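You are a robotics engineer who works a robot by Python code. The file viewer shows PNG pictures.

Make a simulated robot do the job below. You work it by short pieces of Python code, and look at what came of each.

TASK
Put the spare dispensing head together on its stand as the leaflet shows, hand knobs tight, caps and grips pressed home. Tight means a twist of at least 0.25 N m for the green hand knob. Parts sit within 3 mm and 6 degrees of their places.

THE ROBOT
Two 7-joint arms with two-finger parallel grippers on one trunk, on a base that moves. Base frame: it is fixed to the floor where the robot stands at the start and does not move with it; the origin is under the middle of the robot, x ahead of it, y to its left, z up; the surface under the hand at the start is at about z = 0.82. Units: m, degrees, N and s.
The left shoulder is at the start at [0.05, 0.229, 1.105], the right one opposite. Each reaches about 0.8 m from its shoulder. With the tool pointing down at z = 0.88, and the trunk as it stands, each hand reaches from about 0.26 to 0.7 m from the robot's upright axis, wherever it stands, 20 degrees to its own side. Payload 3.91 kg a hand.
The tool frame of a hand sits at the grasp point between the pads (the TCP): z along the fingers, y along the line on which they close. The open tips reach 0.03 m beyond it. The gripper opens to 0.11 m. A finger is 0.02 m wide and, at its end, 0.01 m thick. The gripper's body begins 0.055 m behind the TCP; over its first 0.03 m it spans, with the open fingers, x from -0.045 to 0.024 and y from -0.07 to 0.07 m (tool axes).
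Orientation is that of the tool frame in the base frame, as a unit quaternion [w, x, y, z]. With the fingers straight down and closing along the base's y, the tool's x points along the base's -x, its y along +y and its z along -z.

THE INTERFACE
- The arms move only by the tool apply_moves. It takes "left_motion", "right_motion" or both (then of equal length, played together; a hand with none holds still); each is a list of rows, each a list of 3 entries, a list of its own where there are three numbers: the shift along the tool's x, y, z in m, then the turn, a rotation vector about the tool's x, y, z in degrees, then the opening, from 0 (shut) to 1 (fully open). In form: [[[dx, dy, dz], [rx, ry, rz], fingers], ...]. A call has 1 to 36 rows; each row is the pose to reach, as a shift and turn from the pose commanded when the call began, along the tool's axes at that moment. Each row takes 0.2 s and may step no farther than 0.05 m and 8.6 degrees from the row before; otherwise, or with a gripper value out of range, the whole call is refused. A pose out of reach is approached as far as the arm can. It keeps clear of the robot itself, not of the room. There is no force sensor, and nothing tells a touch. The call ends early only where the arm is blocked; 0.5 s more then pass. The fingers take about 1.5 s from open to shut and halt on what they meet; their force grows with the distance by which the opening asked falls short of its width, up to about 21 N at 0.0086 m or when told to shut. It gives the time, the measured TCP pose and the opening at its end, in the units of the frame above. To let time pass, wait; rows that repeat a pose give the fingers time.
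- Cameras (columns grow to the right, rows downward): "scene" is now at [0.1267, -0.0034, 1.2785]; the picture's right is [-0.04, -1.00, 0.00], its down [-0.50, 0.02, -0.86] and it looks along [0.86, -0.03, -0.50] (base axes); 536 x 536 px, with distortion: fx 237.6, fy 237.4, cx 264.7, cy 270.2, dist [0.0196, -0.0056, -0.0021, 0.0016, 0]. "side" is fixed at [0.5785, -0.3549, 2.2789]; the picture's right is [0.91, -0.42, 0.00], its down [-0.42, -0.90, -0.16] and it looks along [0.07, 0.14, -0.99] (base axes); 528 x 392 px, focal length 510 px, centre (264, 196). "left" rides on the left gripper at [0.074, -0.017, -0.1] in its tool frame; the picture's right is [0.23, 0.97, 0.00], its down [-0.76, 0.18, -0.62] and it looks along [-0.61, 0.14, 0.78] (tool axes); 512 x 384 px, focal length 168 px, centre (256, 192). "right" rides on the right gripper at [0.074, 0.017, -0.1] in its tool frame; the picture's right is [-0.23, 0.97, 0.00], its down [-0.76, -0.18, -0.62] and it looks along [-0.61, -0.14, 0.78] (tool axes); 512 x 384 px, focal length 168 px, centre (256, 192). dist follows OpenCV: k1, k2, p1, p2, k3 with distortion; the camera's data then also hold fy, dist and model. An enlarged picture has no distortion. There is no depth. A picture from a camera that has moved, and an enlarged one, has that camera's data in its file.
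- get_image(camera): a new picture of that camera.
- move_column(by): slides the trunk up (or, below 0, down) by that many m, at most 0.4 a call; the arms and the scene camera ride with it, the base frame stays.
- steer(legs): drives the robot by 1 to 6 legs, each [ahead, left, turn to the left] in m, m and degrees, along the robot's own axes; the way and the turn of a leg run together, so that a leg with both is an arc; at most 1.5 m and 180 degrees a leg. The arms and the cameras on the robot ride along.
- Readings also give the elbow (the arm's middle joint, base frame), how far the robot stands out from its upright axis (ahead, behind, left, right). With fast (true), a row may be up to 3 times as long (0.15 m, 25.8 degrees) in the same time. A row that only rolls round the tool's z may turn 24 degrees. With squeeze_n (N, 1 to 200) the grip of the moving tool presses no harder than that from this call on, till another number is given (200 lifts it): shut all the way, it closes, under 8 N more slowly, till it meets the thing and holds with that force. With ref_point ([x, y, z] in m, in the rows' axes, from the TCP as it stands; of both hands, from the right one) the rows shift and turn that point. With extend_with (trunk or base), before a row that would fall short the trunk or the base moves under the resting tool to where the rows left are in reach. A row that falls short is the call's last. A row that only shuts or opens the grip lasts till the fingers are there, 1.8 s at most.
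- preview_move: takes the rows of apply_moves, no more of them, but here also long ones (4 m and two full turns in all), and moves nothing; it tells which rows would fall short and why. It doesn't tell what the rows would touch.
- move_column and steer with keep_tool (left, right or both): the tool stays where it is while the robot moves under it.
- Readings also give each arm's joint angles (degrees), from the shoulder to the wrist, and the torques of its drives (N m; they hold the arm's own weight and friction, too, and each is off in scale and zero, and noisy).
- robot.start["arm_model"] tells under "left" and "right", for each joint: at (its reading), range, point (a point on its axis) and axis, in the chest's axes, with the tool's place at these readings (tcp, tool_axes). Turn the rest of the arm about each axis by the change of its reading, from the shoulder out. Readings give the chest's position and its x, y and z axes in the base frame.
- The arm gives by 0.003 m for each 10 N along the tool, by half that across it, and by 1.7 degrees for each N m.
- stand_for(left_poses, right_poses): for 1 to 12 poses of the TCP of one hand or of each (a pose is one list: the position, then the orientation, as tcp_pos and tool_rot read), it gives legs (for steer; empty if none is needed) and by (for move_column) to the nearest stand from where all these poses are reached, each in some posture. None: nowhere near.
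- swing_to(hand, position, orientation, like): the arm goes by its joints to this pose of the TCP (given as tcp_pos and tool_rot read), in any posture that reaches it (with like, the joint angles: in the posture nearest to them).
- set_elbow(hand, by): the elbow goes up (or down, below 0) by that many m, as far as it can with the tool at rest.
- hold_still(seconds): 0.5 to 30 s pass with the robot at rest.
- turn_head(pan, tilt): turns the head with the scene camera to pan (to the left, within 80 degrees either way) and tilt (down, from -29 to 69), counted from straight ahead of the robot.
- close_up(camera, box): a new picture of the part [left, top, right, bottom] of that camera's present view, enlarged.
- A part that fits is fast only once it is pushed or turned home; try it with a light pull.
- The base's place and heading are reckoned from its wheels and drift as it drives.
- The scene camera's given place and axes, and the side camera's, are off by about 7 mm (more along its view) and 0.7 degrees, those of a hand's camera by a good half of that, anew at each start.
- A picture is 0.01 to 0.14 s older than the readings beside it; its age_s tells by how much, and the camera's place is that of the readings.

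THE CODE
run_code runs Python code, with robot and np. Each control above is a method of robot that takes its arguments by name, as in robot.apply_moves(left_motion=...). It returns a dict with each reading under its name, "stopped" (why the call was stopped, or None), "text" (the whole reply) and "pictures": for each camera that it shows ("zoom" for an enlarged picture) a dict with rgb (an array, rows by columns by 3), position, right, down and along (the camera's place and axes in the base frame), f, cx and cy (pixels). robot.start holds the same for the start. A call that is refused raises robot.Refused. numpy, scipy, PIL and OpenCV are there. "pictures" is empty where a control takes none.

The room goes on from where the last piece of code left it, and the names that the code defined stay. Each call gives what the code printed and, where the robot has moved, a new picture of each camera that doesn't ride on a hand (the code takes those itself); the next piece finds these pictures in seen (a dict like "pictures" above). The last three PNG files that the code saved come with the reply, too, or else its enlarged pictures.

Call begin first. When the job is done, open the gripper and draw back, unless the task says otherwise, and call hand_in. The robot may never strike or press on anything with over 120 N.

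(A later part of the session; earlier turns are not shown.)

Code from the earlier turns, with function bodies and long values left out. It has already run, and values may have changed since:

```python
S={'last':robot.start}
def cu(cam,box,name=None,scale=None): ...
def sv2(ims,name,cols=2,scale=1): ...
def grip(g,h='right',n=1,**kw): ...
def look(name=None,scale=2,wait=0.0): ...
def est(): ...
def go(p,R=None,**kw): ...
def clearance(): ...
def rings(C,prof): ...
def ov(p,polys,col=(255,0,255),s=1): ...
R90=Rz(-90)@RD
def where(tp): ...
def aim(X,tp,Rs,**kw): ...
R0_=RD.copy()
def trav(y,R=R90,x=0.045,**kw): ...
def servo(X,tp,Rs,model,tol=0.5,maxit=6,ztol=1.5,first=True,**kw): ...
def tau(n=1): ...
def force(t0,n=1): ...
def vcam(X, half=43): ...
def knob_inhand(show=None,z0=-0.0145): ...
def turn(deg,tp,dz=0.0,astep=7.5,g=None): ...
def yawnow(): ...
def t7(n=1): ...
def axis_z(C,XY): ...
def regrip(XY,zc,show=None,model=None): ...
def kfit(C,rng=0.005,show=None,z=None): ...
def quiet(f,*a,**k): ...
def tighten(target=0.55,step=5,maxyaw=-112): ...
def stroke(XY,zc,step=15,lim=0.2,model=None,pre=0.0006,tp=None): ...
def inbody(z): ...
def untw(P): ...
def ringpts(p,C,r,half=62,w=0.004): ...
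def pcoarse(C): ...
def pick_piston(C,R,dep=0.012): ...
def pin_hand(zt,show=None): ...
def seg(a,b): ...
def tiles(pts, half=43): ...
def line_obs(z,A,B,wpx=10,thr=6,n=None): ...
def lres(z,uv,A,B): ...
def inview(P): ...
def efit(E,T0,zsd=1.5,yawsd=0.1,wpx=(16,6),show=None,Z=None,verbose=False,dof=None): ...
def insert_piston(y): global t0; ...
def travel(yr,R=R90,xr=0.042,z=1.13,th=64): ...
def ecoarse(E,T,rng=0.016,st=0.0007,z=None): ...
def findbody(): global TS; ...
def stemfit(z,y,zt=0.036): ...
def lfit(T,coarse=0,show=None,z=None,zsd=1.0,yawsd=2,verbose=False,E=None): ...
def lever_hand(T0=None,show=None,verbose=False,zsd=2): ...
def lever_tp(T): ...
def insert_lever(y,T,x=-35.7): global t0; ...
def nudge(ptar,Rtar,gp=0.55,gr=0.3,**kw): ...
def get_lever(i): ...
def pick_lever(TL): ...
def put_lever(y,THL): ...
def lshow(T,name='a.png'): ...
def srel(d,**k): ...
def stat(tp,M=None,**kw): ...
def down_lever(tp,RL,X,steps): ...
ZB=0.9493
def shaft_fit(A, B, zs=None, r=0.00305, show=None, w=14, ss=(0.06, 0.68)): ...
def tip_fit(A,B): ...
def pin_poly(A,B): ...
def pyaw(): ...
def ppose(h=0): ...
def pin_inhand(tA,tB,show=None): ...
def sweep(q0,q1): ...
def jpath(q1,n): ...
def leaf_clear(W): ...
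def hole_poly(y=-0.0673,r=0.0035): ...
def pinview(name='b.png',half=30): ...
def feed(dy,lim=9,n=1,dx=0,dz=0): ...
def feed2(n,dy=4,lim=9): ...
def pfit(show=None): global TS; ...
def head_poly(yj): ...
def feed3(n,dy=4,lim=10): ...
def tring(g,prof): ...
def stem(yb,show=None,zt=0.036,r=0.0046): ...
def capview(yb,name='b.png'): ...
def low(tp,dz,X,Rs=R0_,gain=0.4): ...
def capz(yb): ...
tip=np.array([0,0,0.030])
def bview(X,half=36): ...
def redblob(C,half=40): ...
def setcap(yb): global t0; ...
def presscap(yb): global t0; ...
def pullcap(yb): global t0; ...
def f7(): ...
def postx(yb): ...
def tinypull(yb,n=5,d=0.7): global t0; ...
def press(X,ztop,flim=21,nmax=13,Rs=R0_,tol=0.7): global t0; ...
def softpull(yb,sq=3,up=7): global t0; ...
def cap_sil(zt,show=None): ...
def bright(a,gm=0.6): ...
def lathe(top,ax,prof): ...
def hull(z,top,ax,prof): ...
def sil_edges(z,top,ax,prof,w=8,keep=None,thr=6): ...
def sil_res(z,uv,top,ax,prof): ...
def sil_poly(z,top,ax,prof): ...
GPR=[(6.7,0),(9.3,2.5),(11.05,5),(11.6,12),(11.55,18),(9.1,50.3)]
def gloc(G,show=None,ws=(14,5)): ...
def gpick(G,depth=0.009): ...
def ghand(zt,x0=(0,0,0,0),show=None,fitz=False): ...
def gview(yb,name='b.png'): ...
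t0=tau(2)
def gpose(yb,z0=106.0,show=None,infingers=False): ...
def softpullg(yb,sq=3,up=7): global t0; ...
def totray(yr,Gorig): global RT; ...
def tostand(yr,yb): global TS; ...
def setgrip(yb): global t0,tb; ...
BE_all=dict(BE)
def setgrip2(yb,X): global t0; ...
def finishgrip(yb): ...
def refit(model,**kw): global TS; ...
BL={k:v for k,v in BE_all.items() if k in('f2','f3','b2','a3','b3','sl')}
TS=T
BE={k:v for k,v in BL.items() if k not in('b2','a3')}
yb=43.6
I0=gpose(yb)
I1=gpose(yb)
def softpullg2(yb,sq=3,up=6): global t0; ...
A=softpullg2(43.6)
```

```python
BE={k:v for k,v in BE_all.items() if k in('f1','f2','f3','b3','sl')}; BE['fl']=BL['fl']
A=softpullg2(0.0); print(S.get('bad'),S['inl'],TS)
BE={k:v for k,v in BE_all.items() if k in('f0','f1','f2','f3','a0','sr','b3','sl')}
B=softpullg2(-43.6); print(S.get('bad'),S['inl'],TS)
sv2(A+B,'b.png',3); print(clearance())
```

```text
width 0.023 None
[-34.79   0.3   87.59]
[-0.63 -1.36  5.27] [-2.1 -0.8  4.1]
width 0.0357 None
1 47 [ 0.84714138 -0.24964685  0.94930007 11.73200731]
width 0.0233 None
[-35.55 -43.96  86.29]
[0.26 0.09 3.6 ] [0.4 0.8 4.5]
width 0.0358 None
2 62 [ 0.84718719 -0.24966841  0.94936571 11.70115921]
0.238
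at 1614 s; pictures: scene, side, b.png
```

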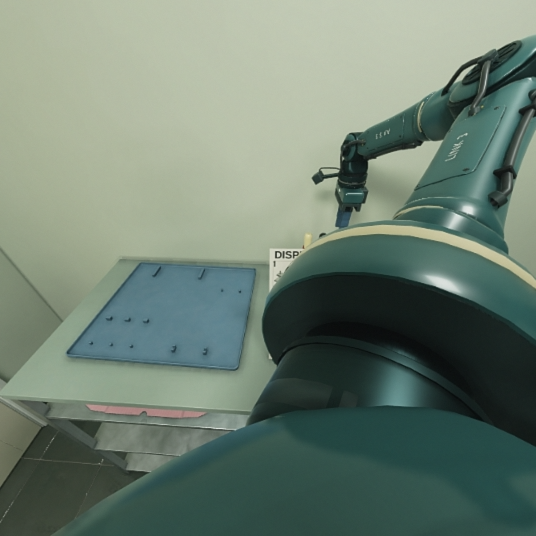

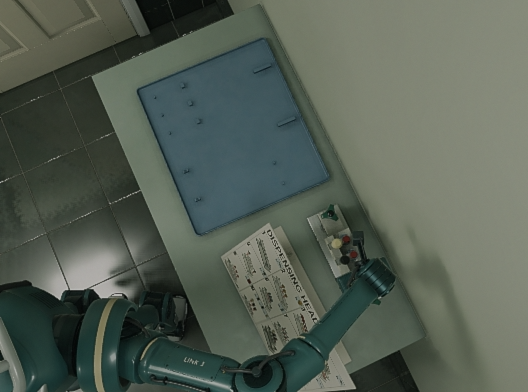

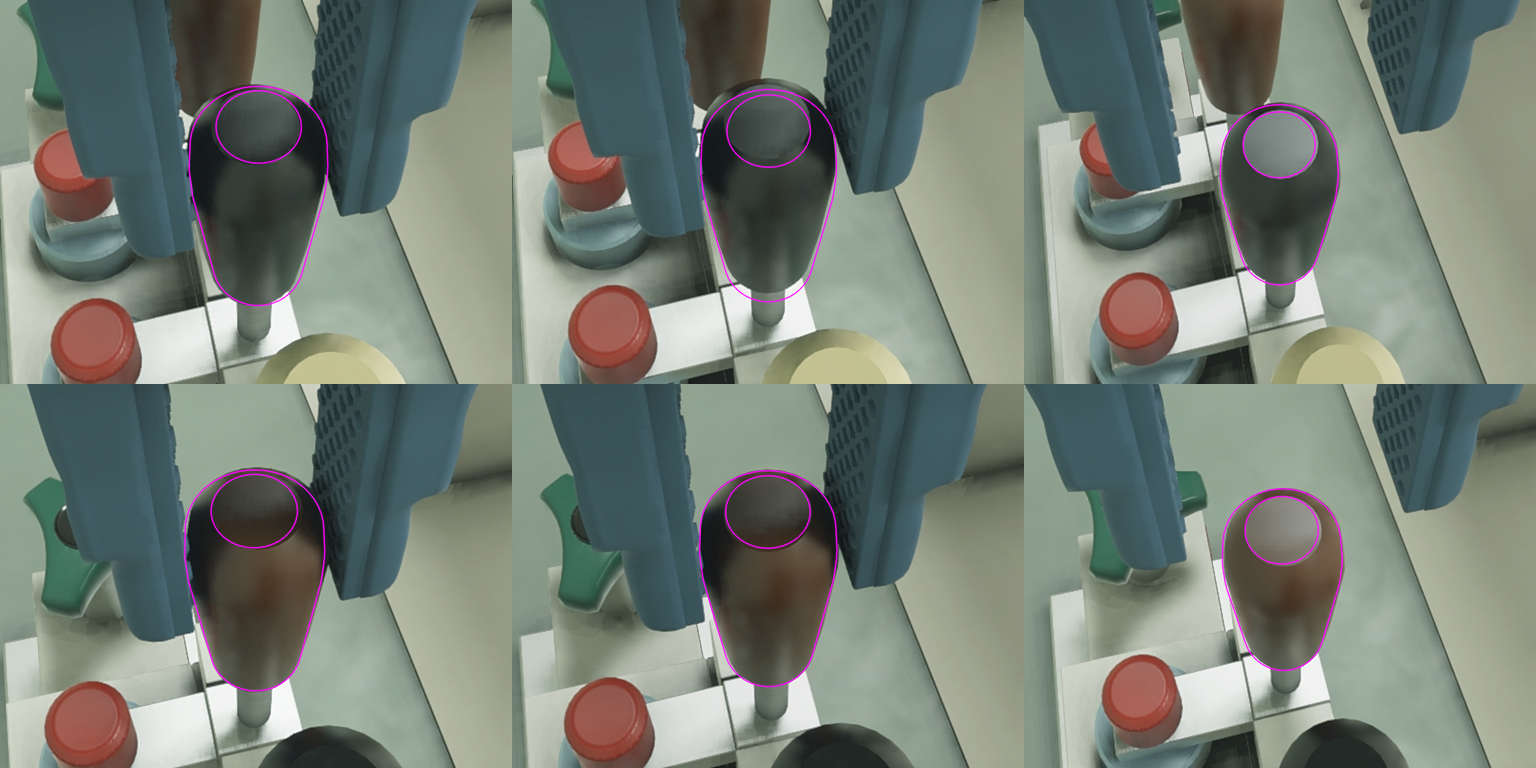

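```python
srel([0,0,40],step=0.015); grip(0.25)
trav(-0.345,R90)
BE=BE_all
aim([0,0.0,0.145],tip,R0_); print(S['last']['right_joint angles'],clearance())
look('a.png',2); T=ecoarse(BE,TS,rng=0.012); T=efit(BE,T,yawsd=1.5); T=efit(BE,T,yawsd=1.5,wpx=(6,),show='b.png')
```

```text
width 0.0278 None
robot [0.0847, -0.346, 75.4] stop None
-> [ 847.2 -249.7 1124.4] err [0.6 0.7 0. ] ang [-0.2  0.1  0.3] w 0.0278 elb z 1.3291
[17.7, 103.9, -29.8, 63.4, -73.1, 86.0, -149.4] 0.239
 coarse -0.8 1.3 18.7
 efit [ 847.   -248.33  949.76   11.78] inl 176/253
 efit [ 847.01 -248.31  949.73   11.77] inl 179/249
at 1621 s; pictures: scene, side, a.png, b.png
```

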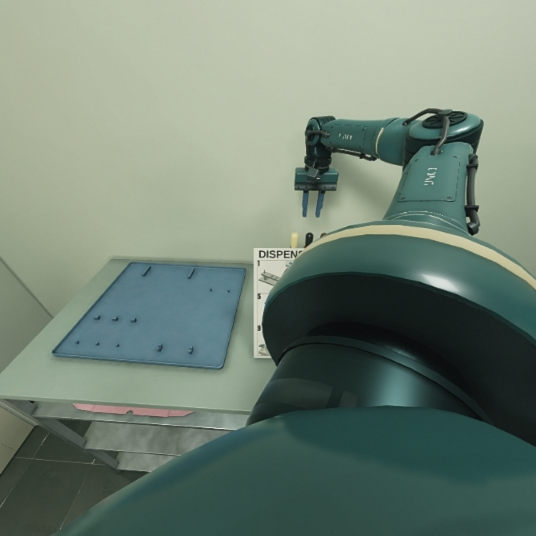

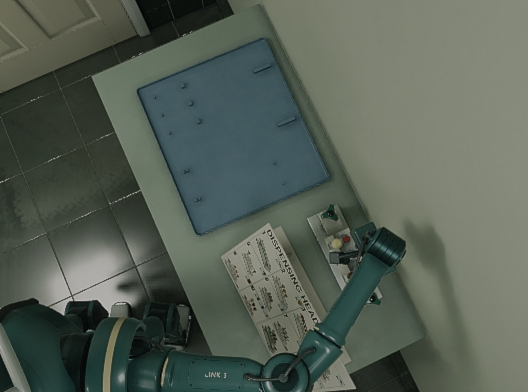

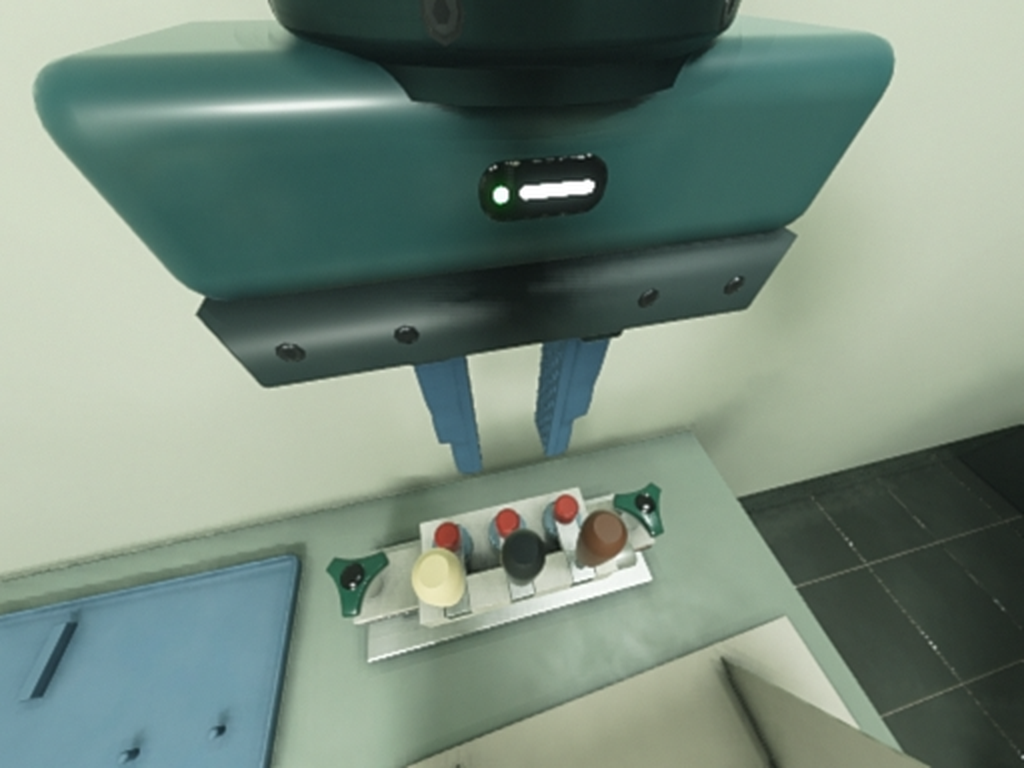

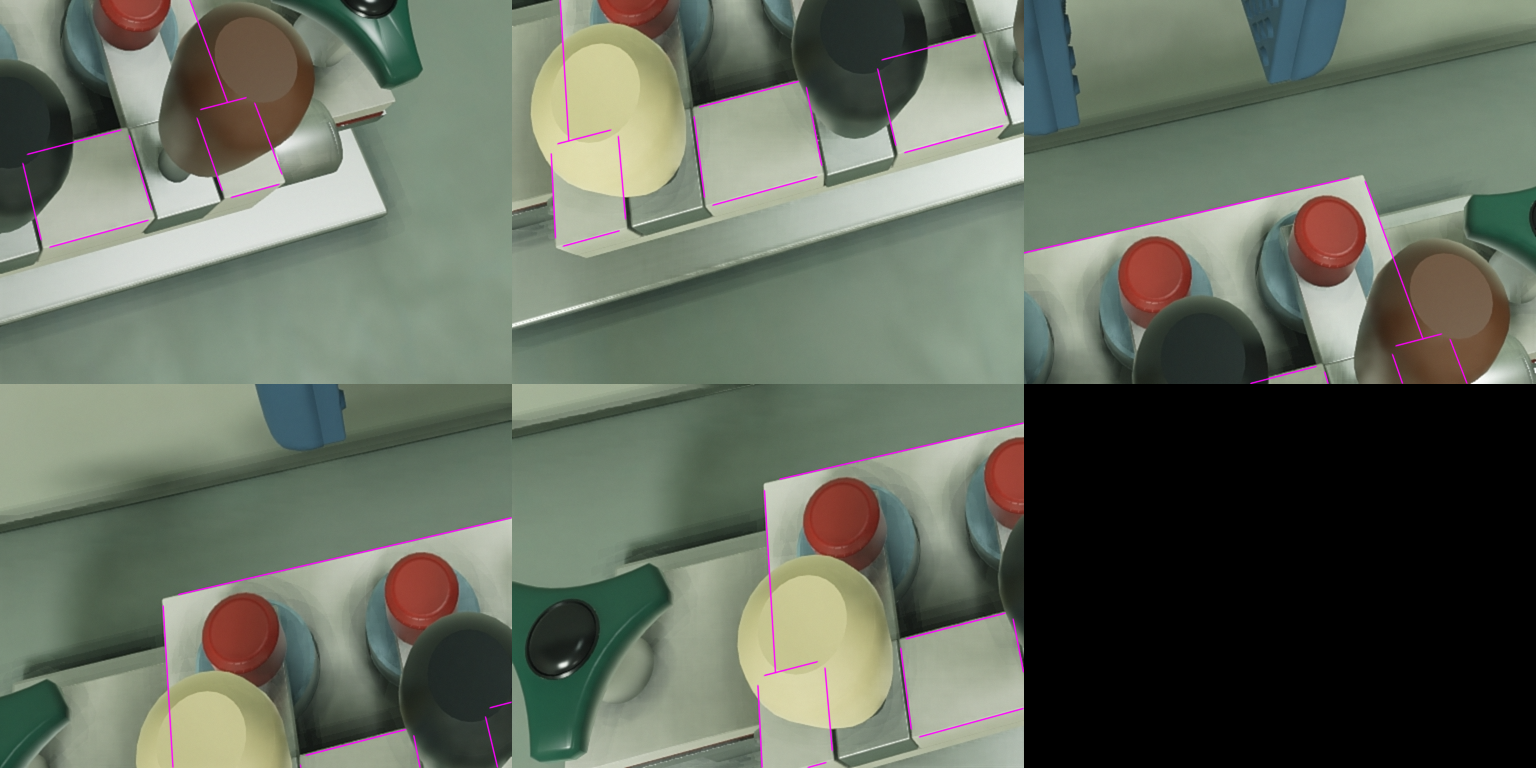

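```python
TS=T; S['bad']=0
BE={k:v for k,v in BE_all.items() if k[0] in 'fks'}
grip(0.0)
aim([0,0.0435,0.135],tip,R0_,quiet=True); quiet(refit,BE); print(where(tip),S['inl'])
aim([0.0005,0.0435,0.09],tip,R0_,quiet=True); quiet(refit,BE); print(where(tip),S['inl'])
aim([0.0005,0.0435,0.05],tip,R0_,quiet=True); quiet(refit,BE); print(where(tip),S['inl']); look('a.png',2)
press((0.3,43.5),38,flim=15,nmax=10,tol=1.0); print(S['bad'],clearance())
```

```text
width 0.0 None
[  3.34732121  42.13154189 136.14338929] 69
[-2.37482719 43.87591528 89.99698586] 133
[ 0.43639404 41.63218517 52.08804745] 99
press (0.3, 43.5) [(39.7, -1.7), (38.5, 1.6), (38.3, -4.6), (38.3, -6.6), (38.3, -10.1), (36.9, -9.8), (36.8, -12.5), (36.9, -14.6), (37.3, -16.3)] [ 1.3 44.9 37.3]
0 0.15
at 1634 s; pictures: scene, side, a.png
```

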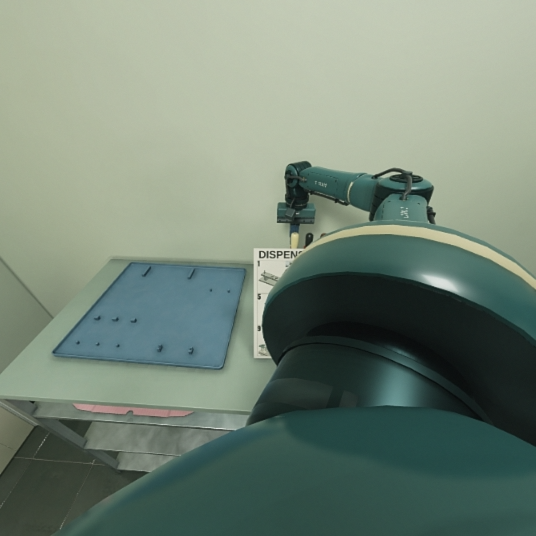

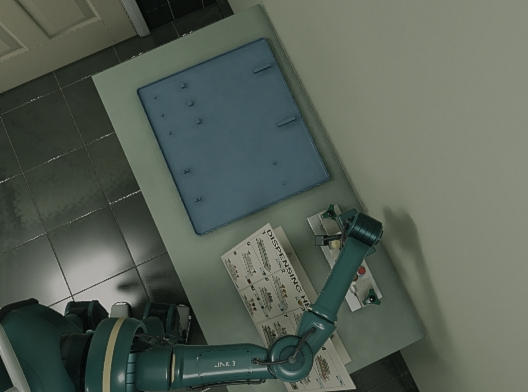

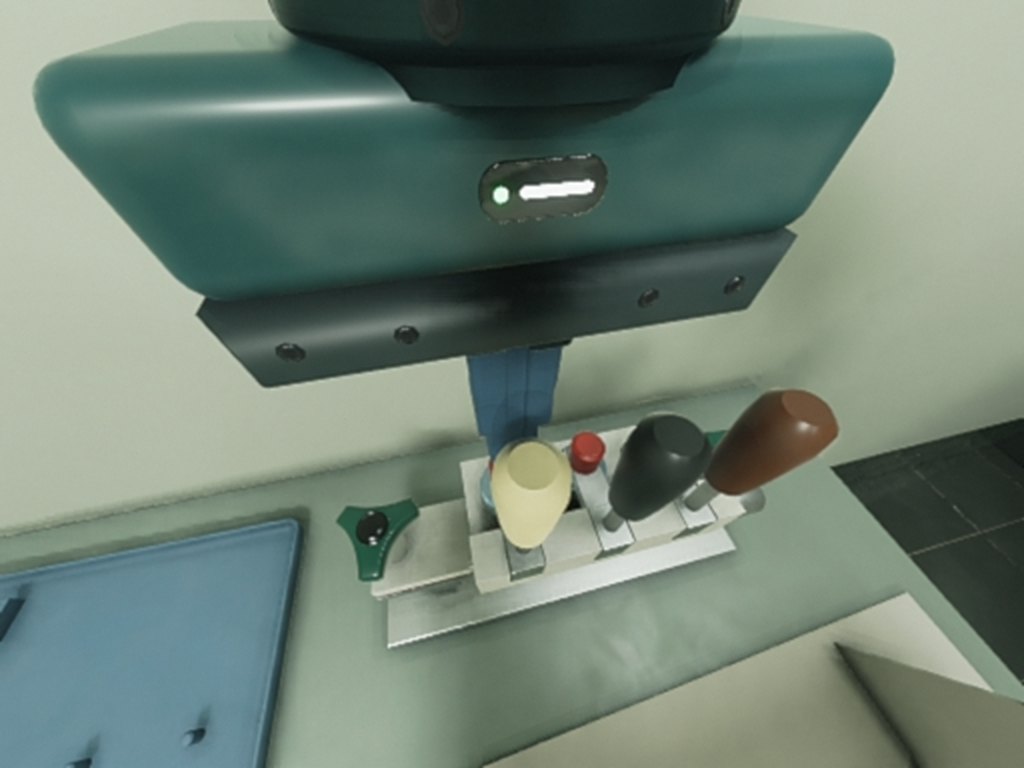

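```python
print(where(tip))
press((0.3,0.0),38,flim=15,nmax=10,tol=1.0); print(S['bad'],clearance(),S['last']['right_joint angles'])
press((0.3,-43.5),38,flim=15,nmax=10,tol=1.0); print(S['bad'],clearance(),S['last']['right_joint angles'])
quiet(refit,BE); w=where(tip); srel([3-w[0],0,140-w[2]],step=0.015); grip(1.0)
aim([-0.01,0.0,0.14],tip,R0_,quiet=True); BE=BE_all
look('a.png',2); T=ecoarse(BE,TS,rng=0.004); T[2]=ZB; T=efit(BE,T,zsd=0.25,yawsd=0.5); TS=T
```

```text
[ 1.3142083  44.88044662 61.30501126]
press (0.3, 0.0) [(39.8, -0.4), (39.0, 0.2), (37.6, 1.0), (37.6, -3.2), (36.6, -4.3), (36.6, -5.7), (36.5, -7.8), (36.6, -8.5), (37.1, -6.3), (36.0, -11.7)] [ 0.9  0.2 36. ]
0 0.183 [1.4, 101.0, -31.4, 62.8, -65.1, 69.9, -151.0]
press (0.3, -43.5) [(40.5, 0.8), (38.6, -1.8), (37.8, -1.0), (37.8, -5.3), (37.9, -8.8), (37.8, -9.4), (37.9, -11.5), (37.0, -12.6), (37.0, -13.3), (37.9, -15.9)] [  0.9 -43.6  37.9]
0 0.187 [7.2, 105.3, -46.9, 63.0, -55.7, 64.6, -158.3]
width 0.1099 None
 coarse 0.2 0.9 17.8
 efit [ 847.2  -248.25  949.44   11.62] inl 175/234
at 1659 s; pictures: scene, side, a.png
```

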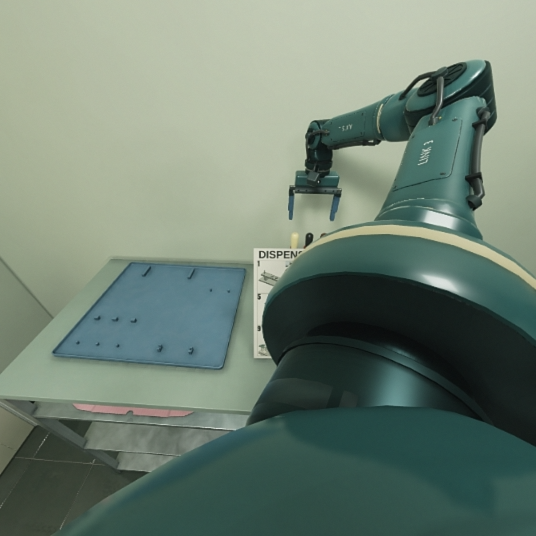

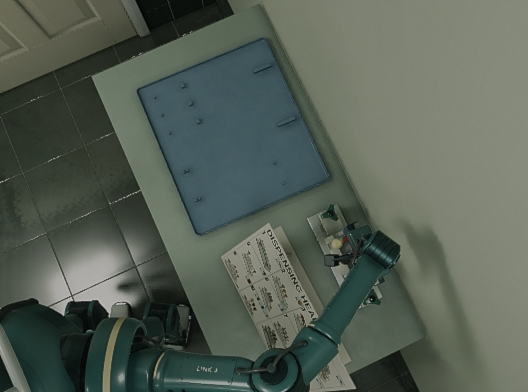

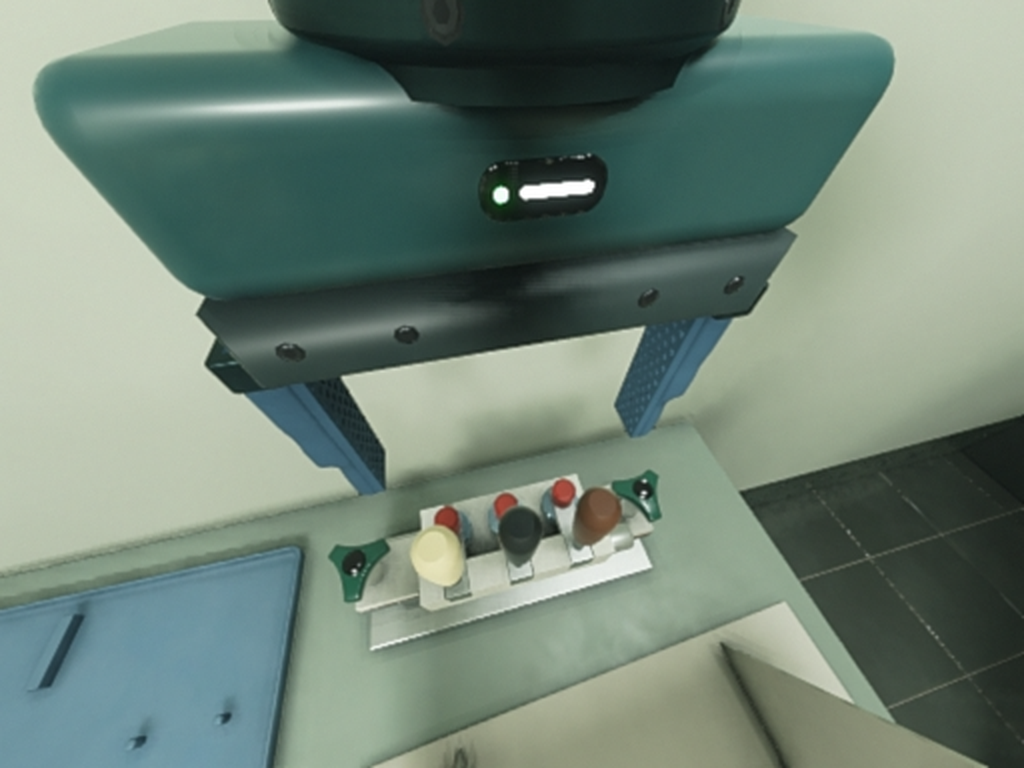

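```python
aim([-0.03,-0.03,0.14],tip,R0_,quiet=True); look(); T=ecoarse(BE,TS,rng=0.004); T[2]=ZB; TS=efit(BE,T,zsd=0.25,yawsd=0.5)
def hp(yj): return [[np.array([-0.0355+0.0085*np.cos(t),y,0.0107+0.0085*np.sin(t)]) for t in np.linspace(0,2*np.pi,25)] for y in (yj,yj-0.018)]
za=bview([-0.03,-0.085,0.01],42); zb=bview([-0.02,0.0,0.06],75)
pol=lambda z: sum([sil_poly(z,[-0.0355,y,0.106],[0,0,-1],GPR)+rings([0,y,0.038],[(6.9,0)]) for y in (0.0436,0,-0.0436)],[])
I=[ov(za,hp(-0.0673)),ov(zb,pol(zb))]
aim([-0.03,0.06,0.14],tip,R0_,quiet=True); look(); T=ecoarse(BE,TS,rng=0.004); T[2]=ZB; TS=efit(BE,T,zsd=0.25,yawsd=0.5)
zc=bview([-0.02,0.09,0.0],50); zd=bview([-0.02,0.0,0.06],75)
I+=[np.asarray(zc['rgb'])[::-1,::-1],ov(zd,pol(zd))]
sv2(I,'b.png',2)
```

```text
coarse -0.5 -0.5 18.6
 efit [ 846.64 -248.69  949.34   11.62] inl 198/244
 coarse -1.2 3.0 20.9
 efit [ 845.74 -246.45  949.35   11.61] inl 159/221
at 1661 s; pictures: scene, side, b.png
```

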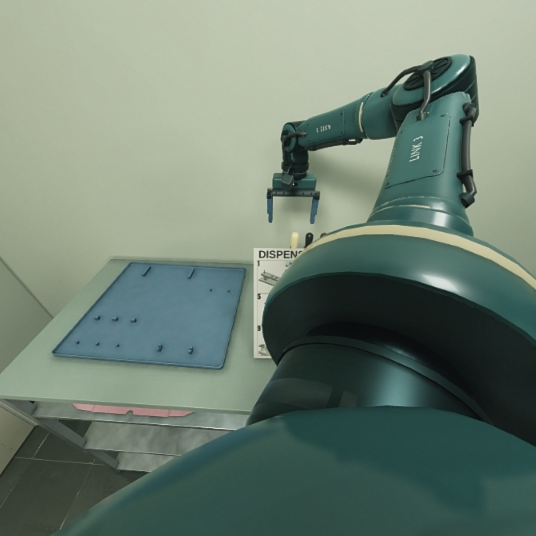

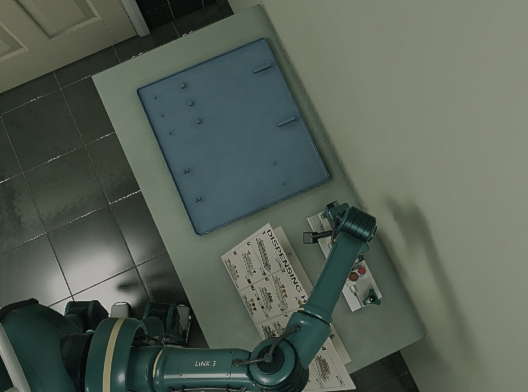

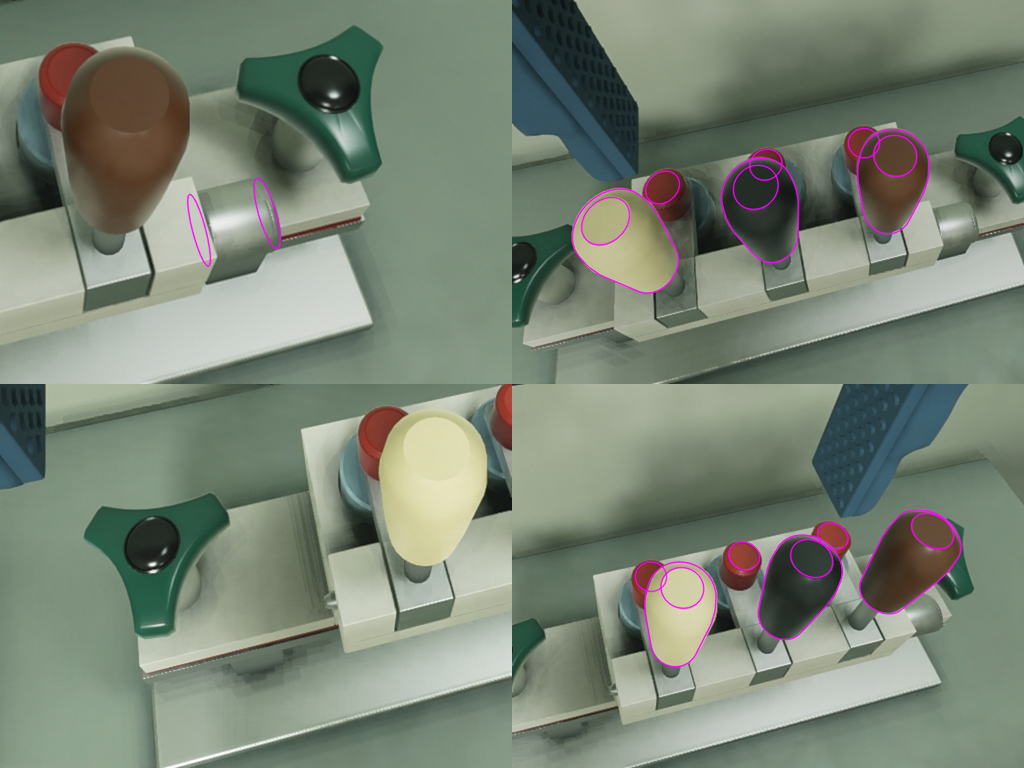

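```python
srel([0,0,25],step=0.015)
p,R=est(); go(p,R90,quiet=True)
trav(0.05,R90,x=-0.05)
print(est()[0],S['last']['right_gripper_width'],S['last'].get('left_gripper_width'),clearance())
cu('side',[290,190,400,320],'a.png')
```

```text
robot [-0.0887, 0.0335, 75.8] stop None
[ 0.66193445 -0.02916753  1.13291052] 0.1099 0.1097 0.26
at 1669 s; pictures: scene, side, a.png
```

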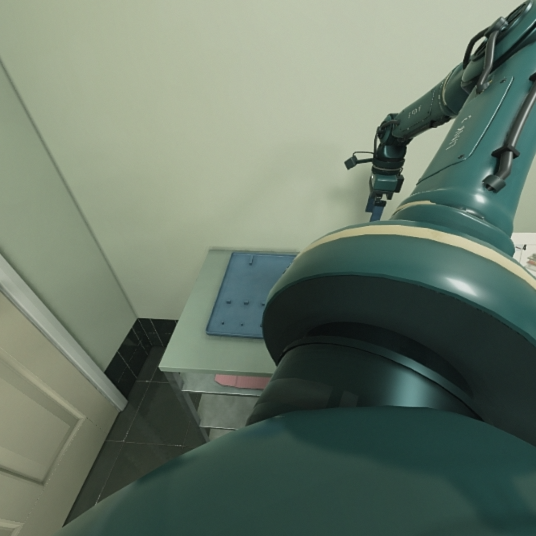

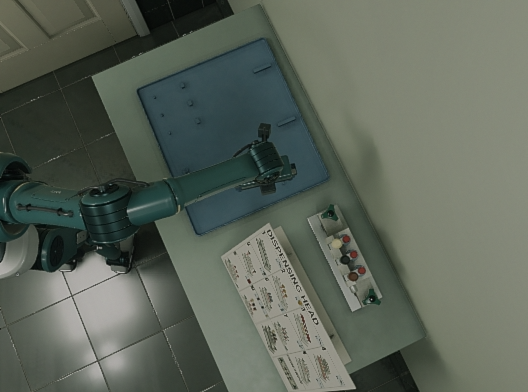

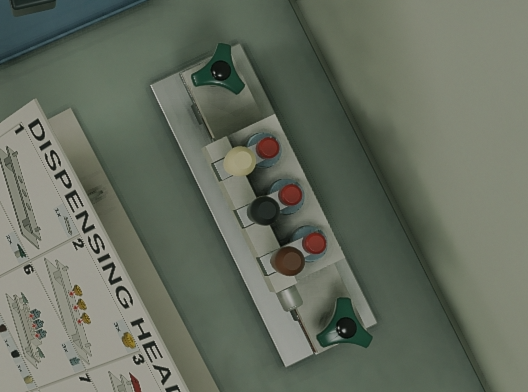

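Request:
hand_in()

```text
Handed in.
```

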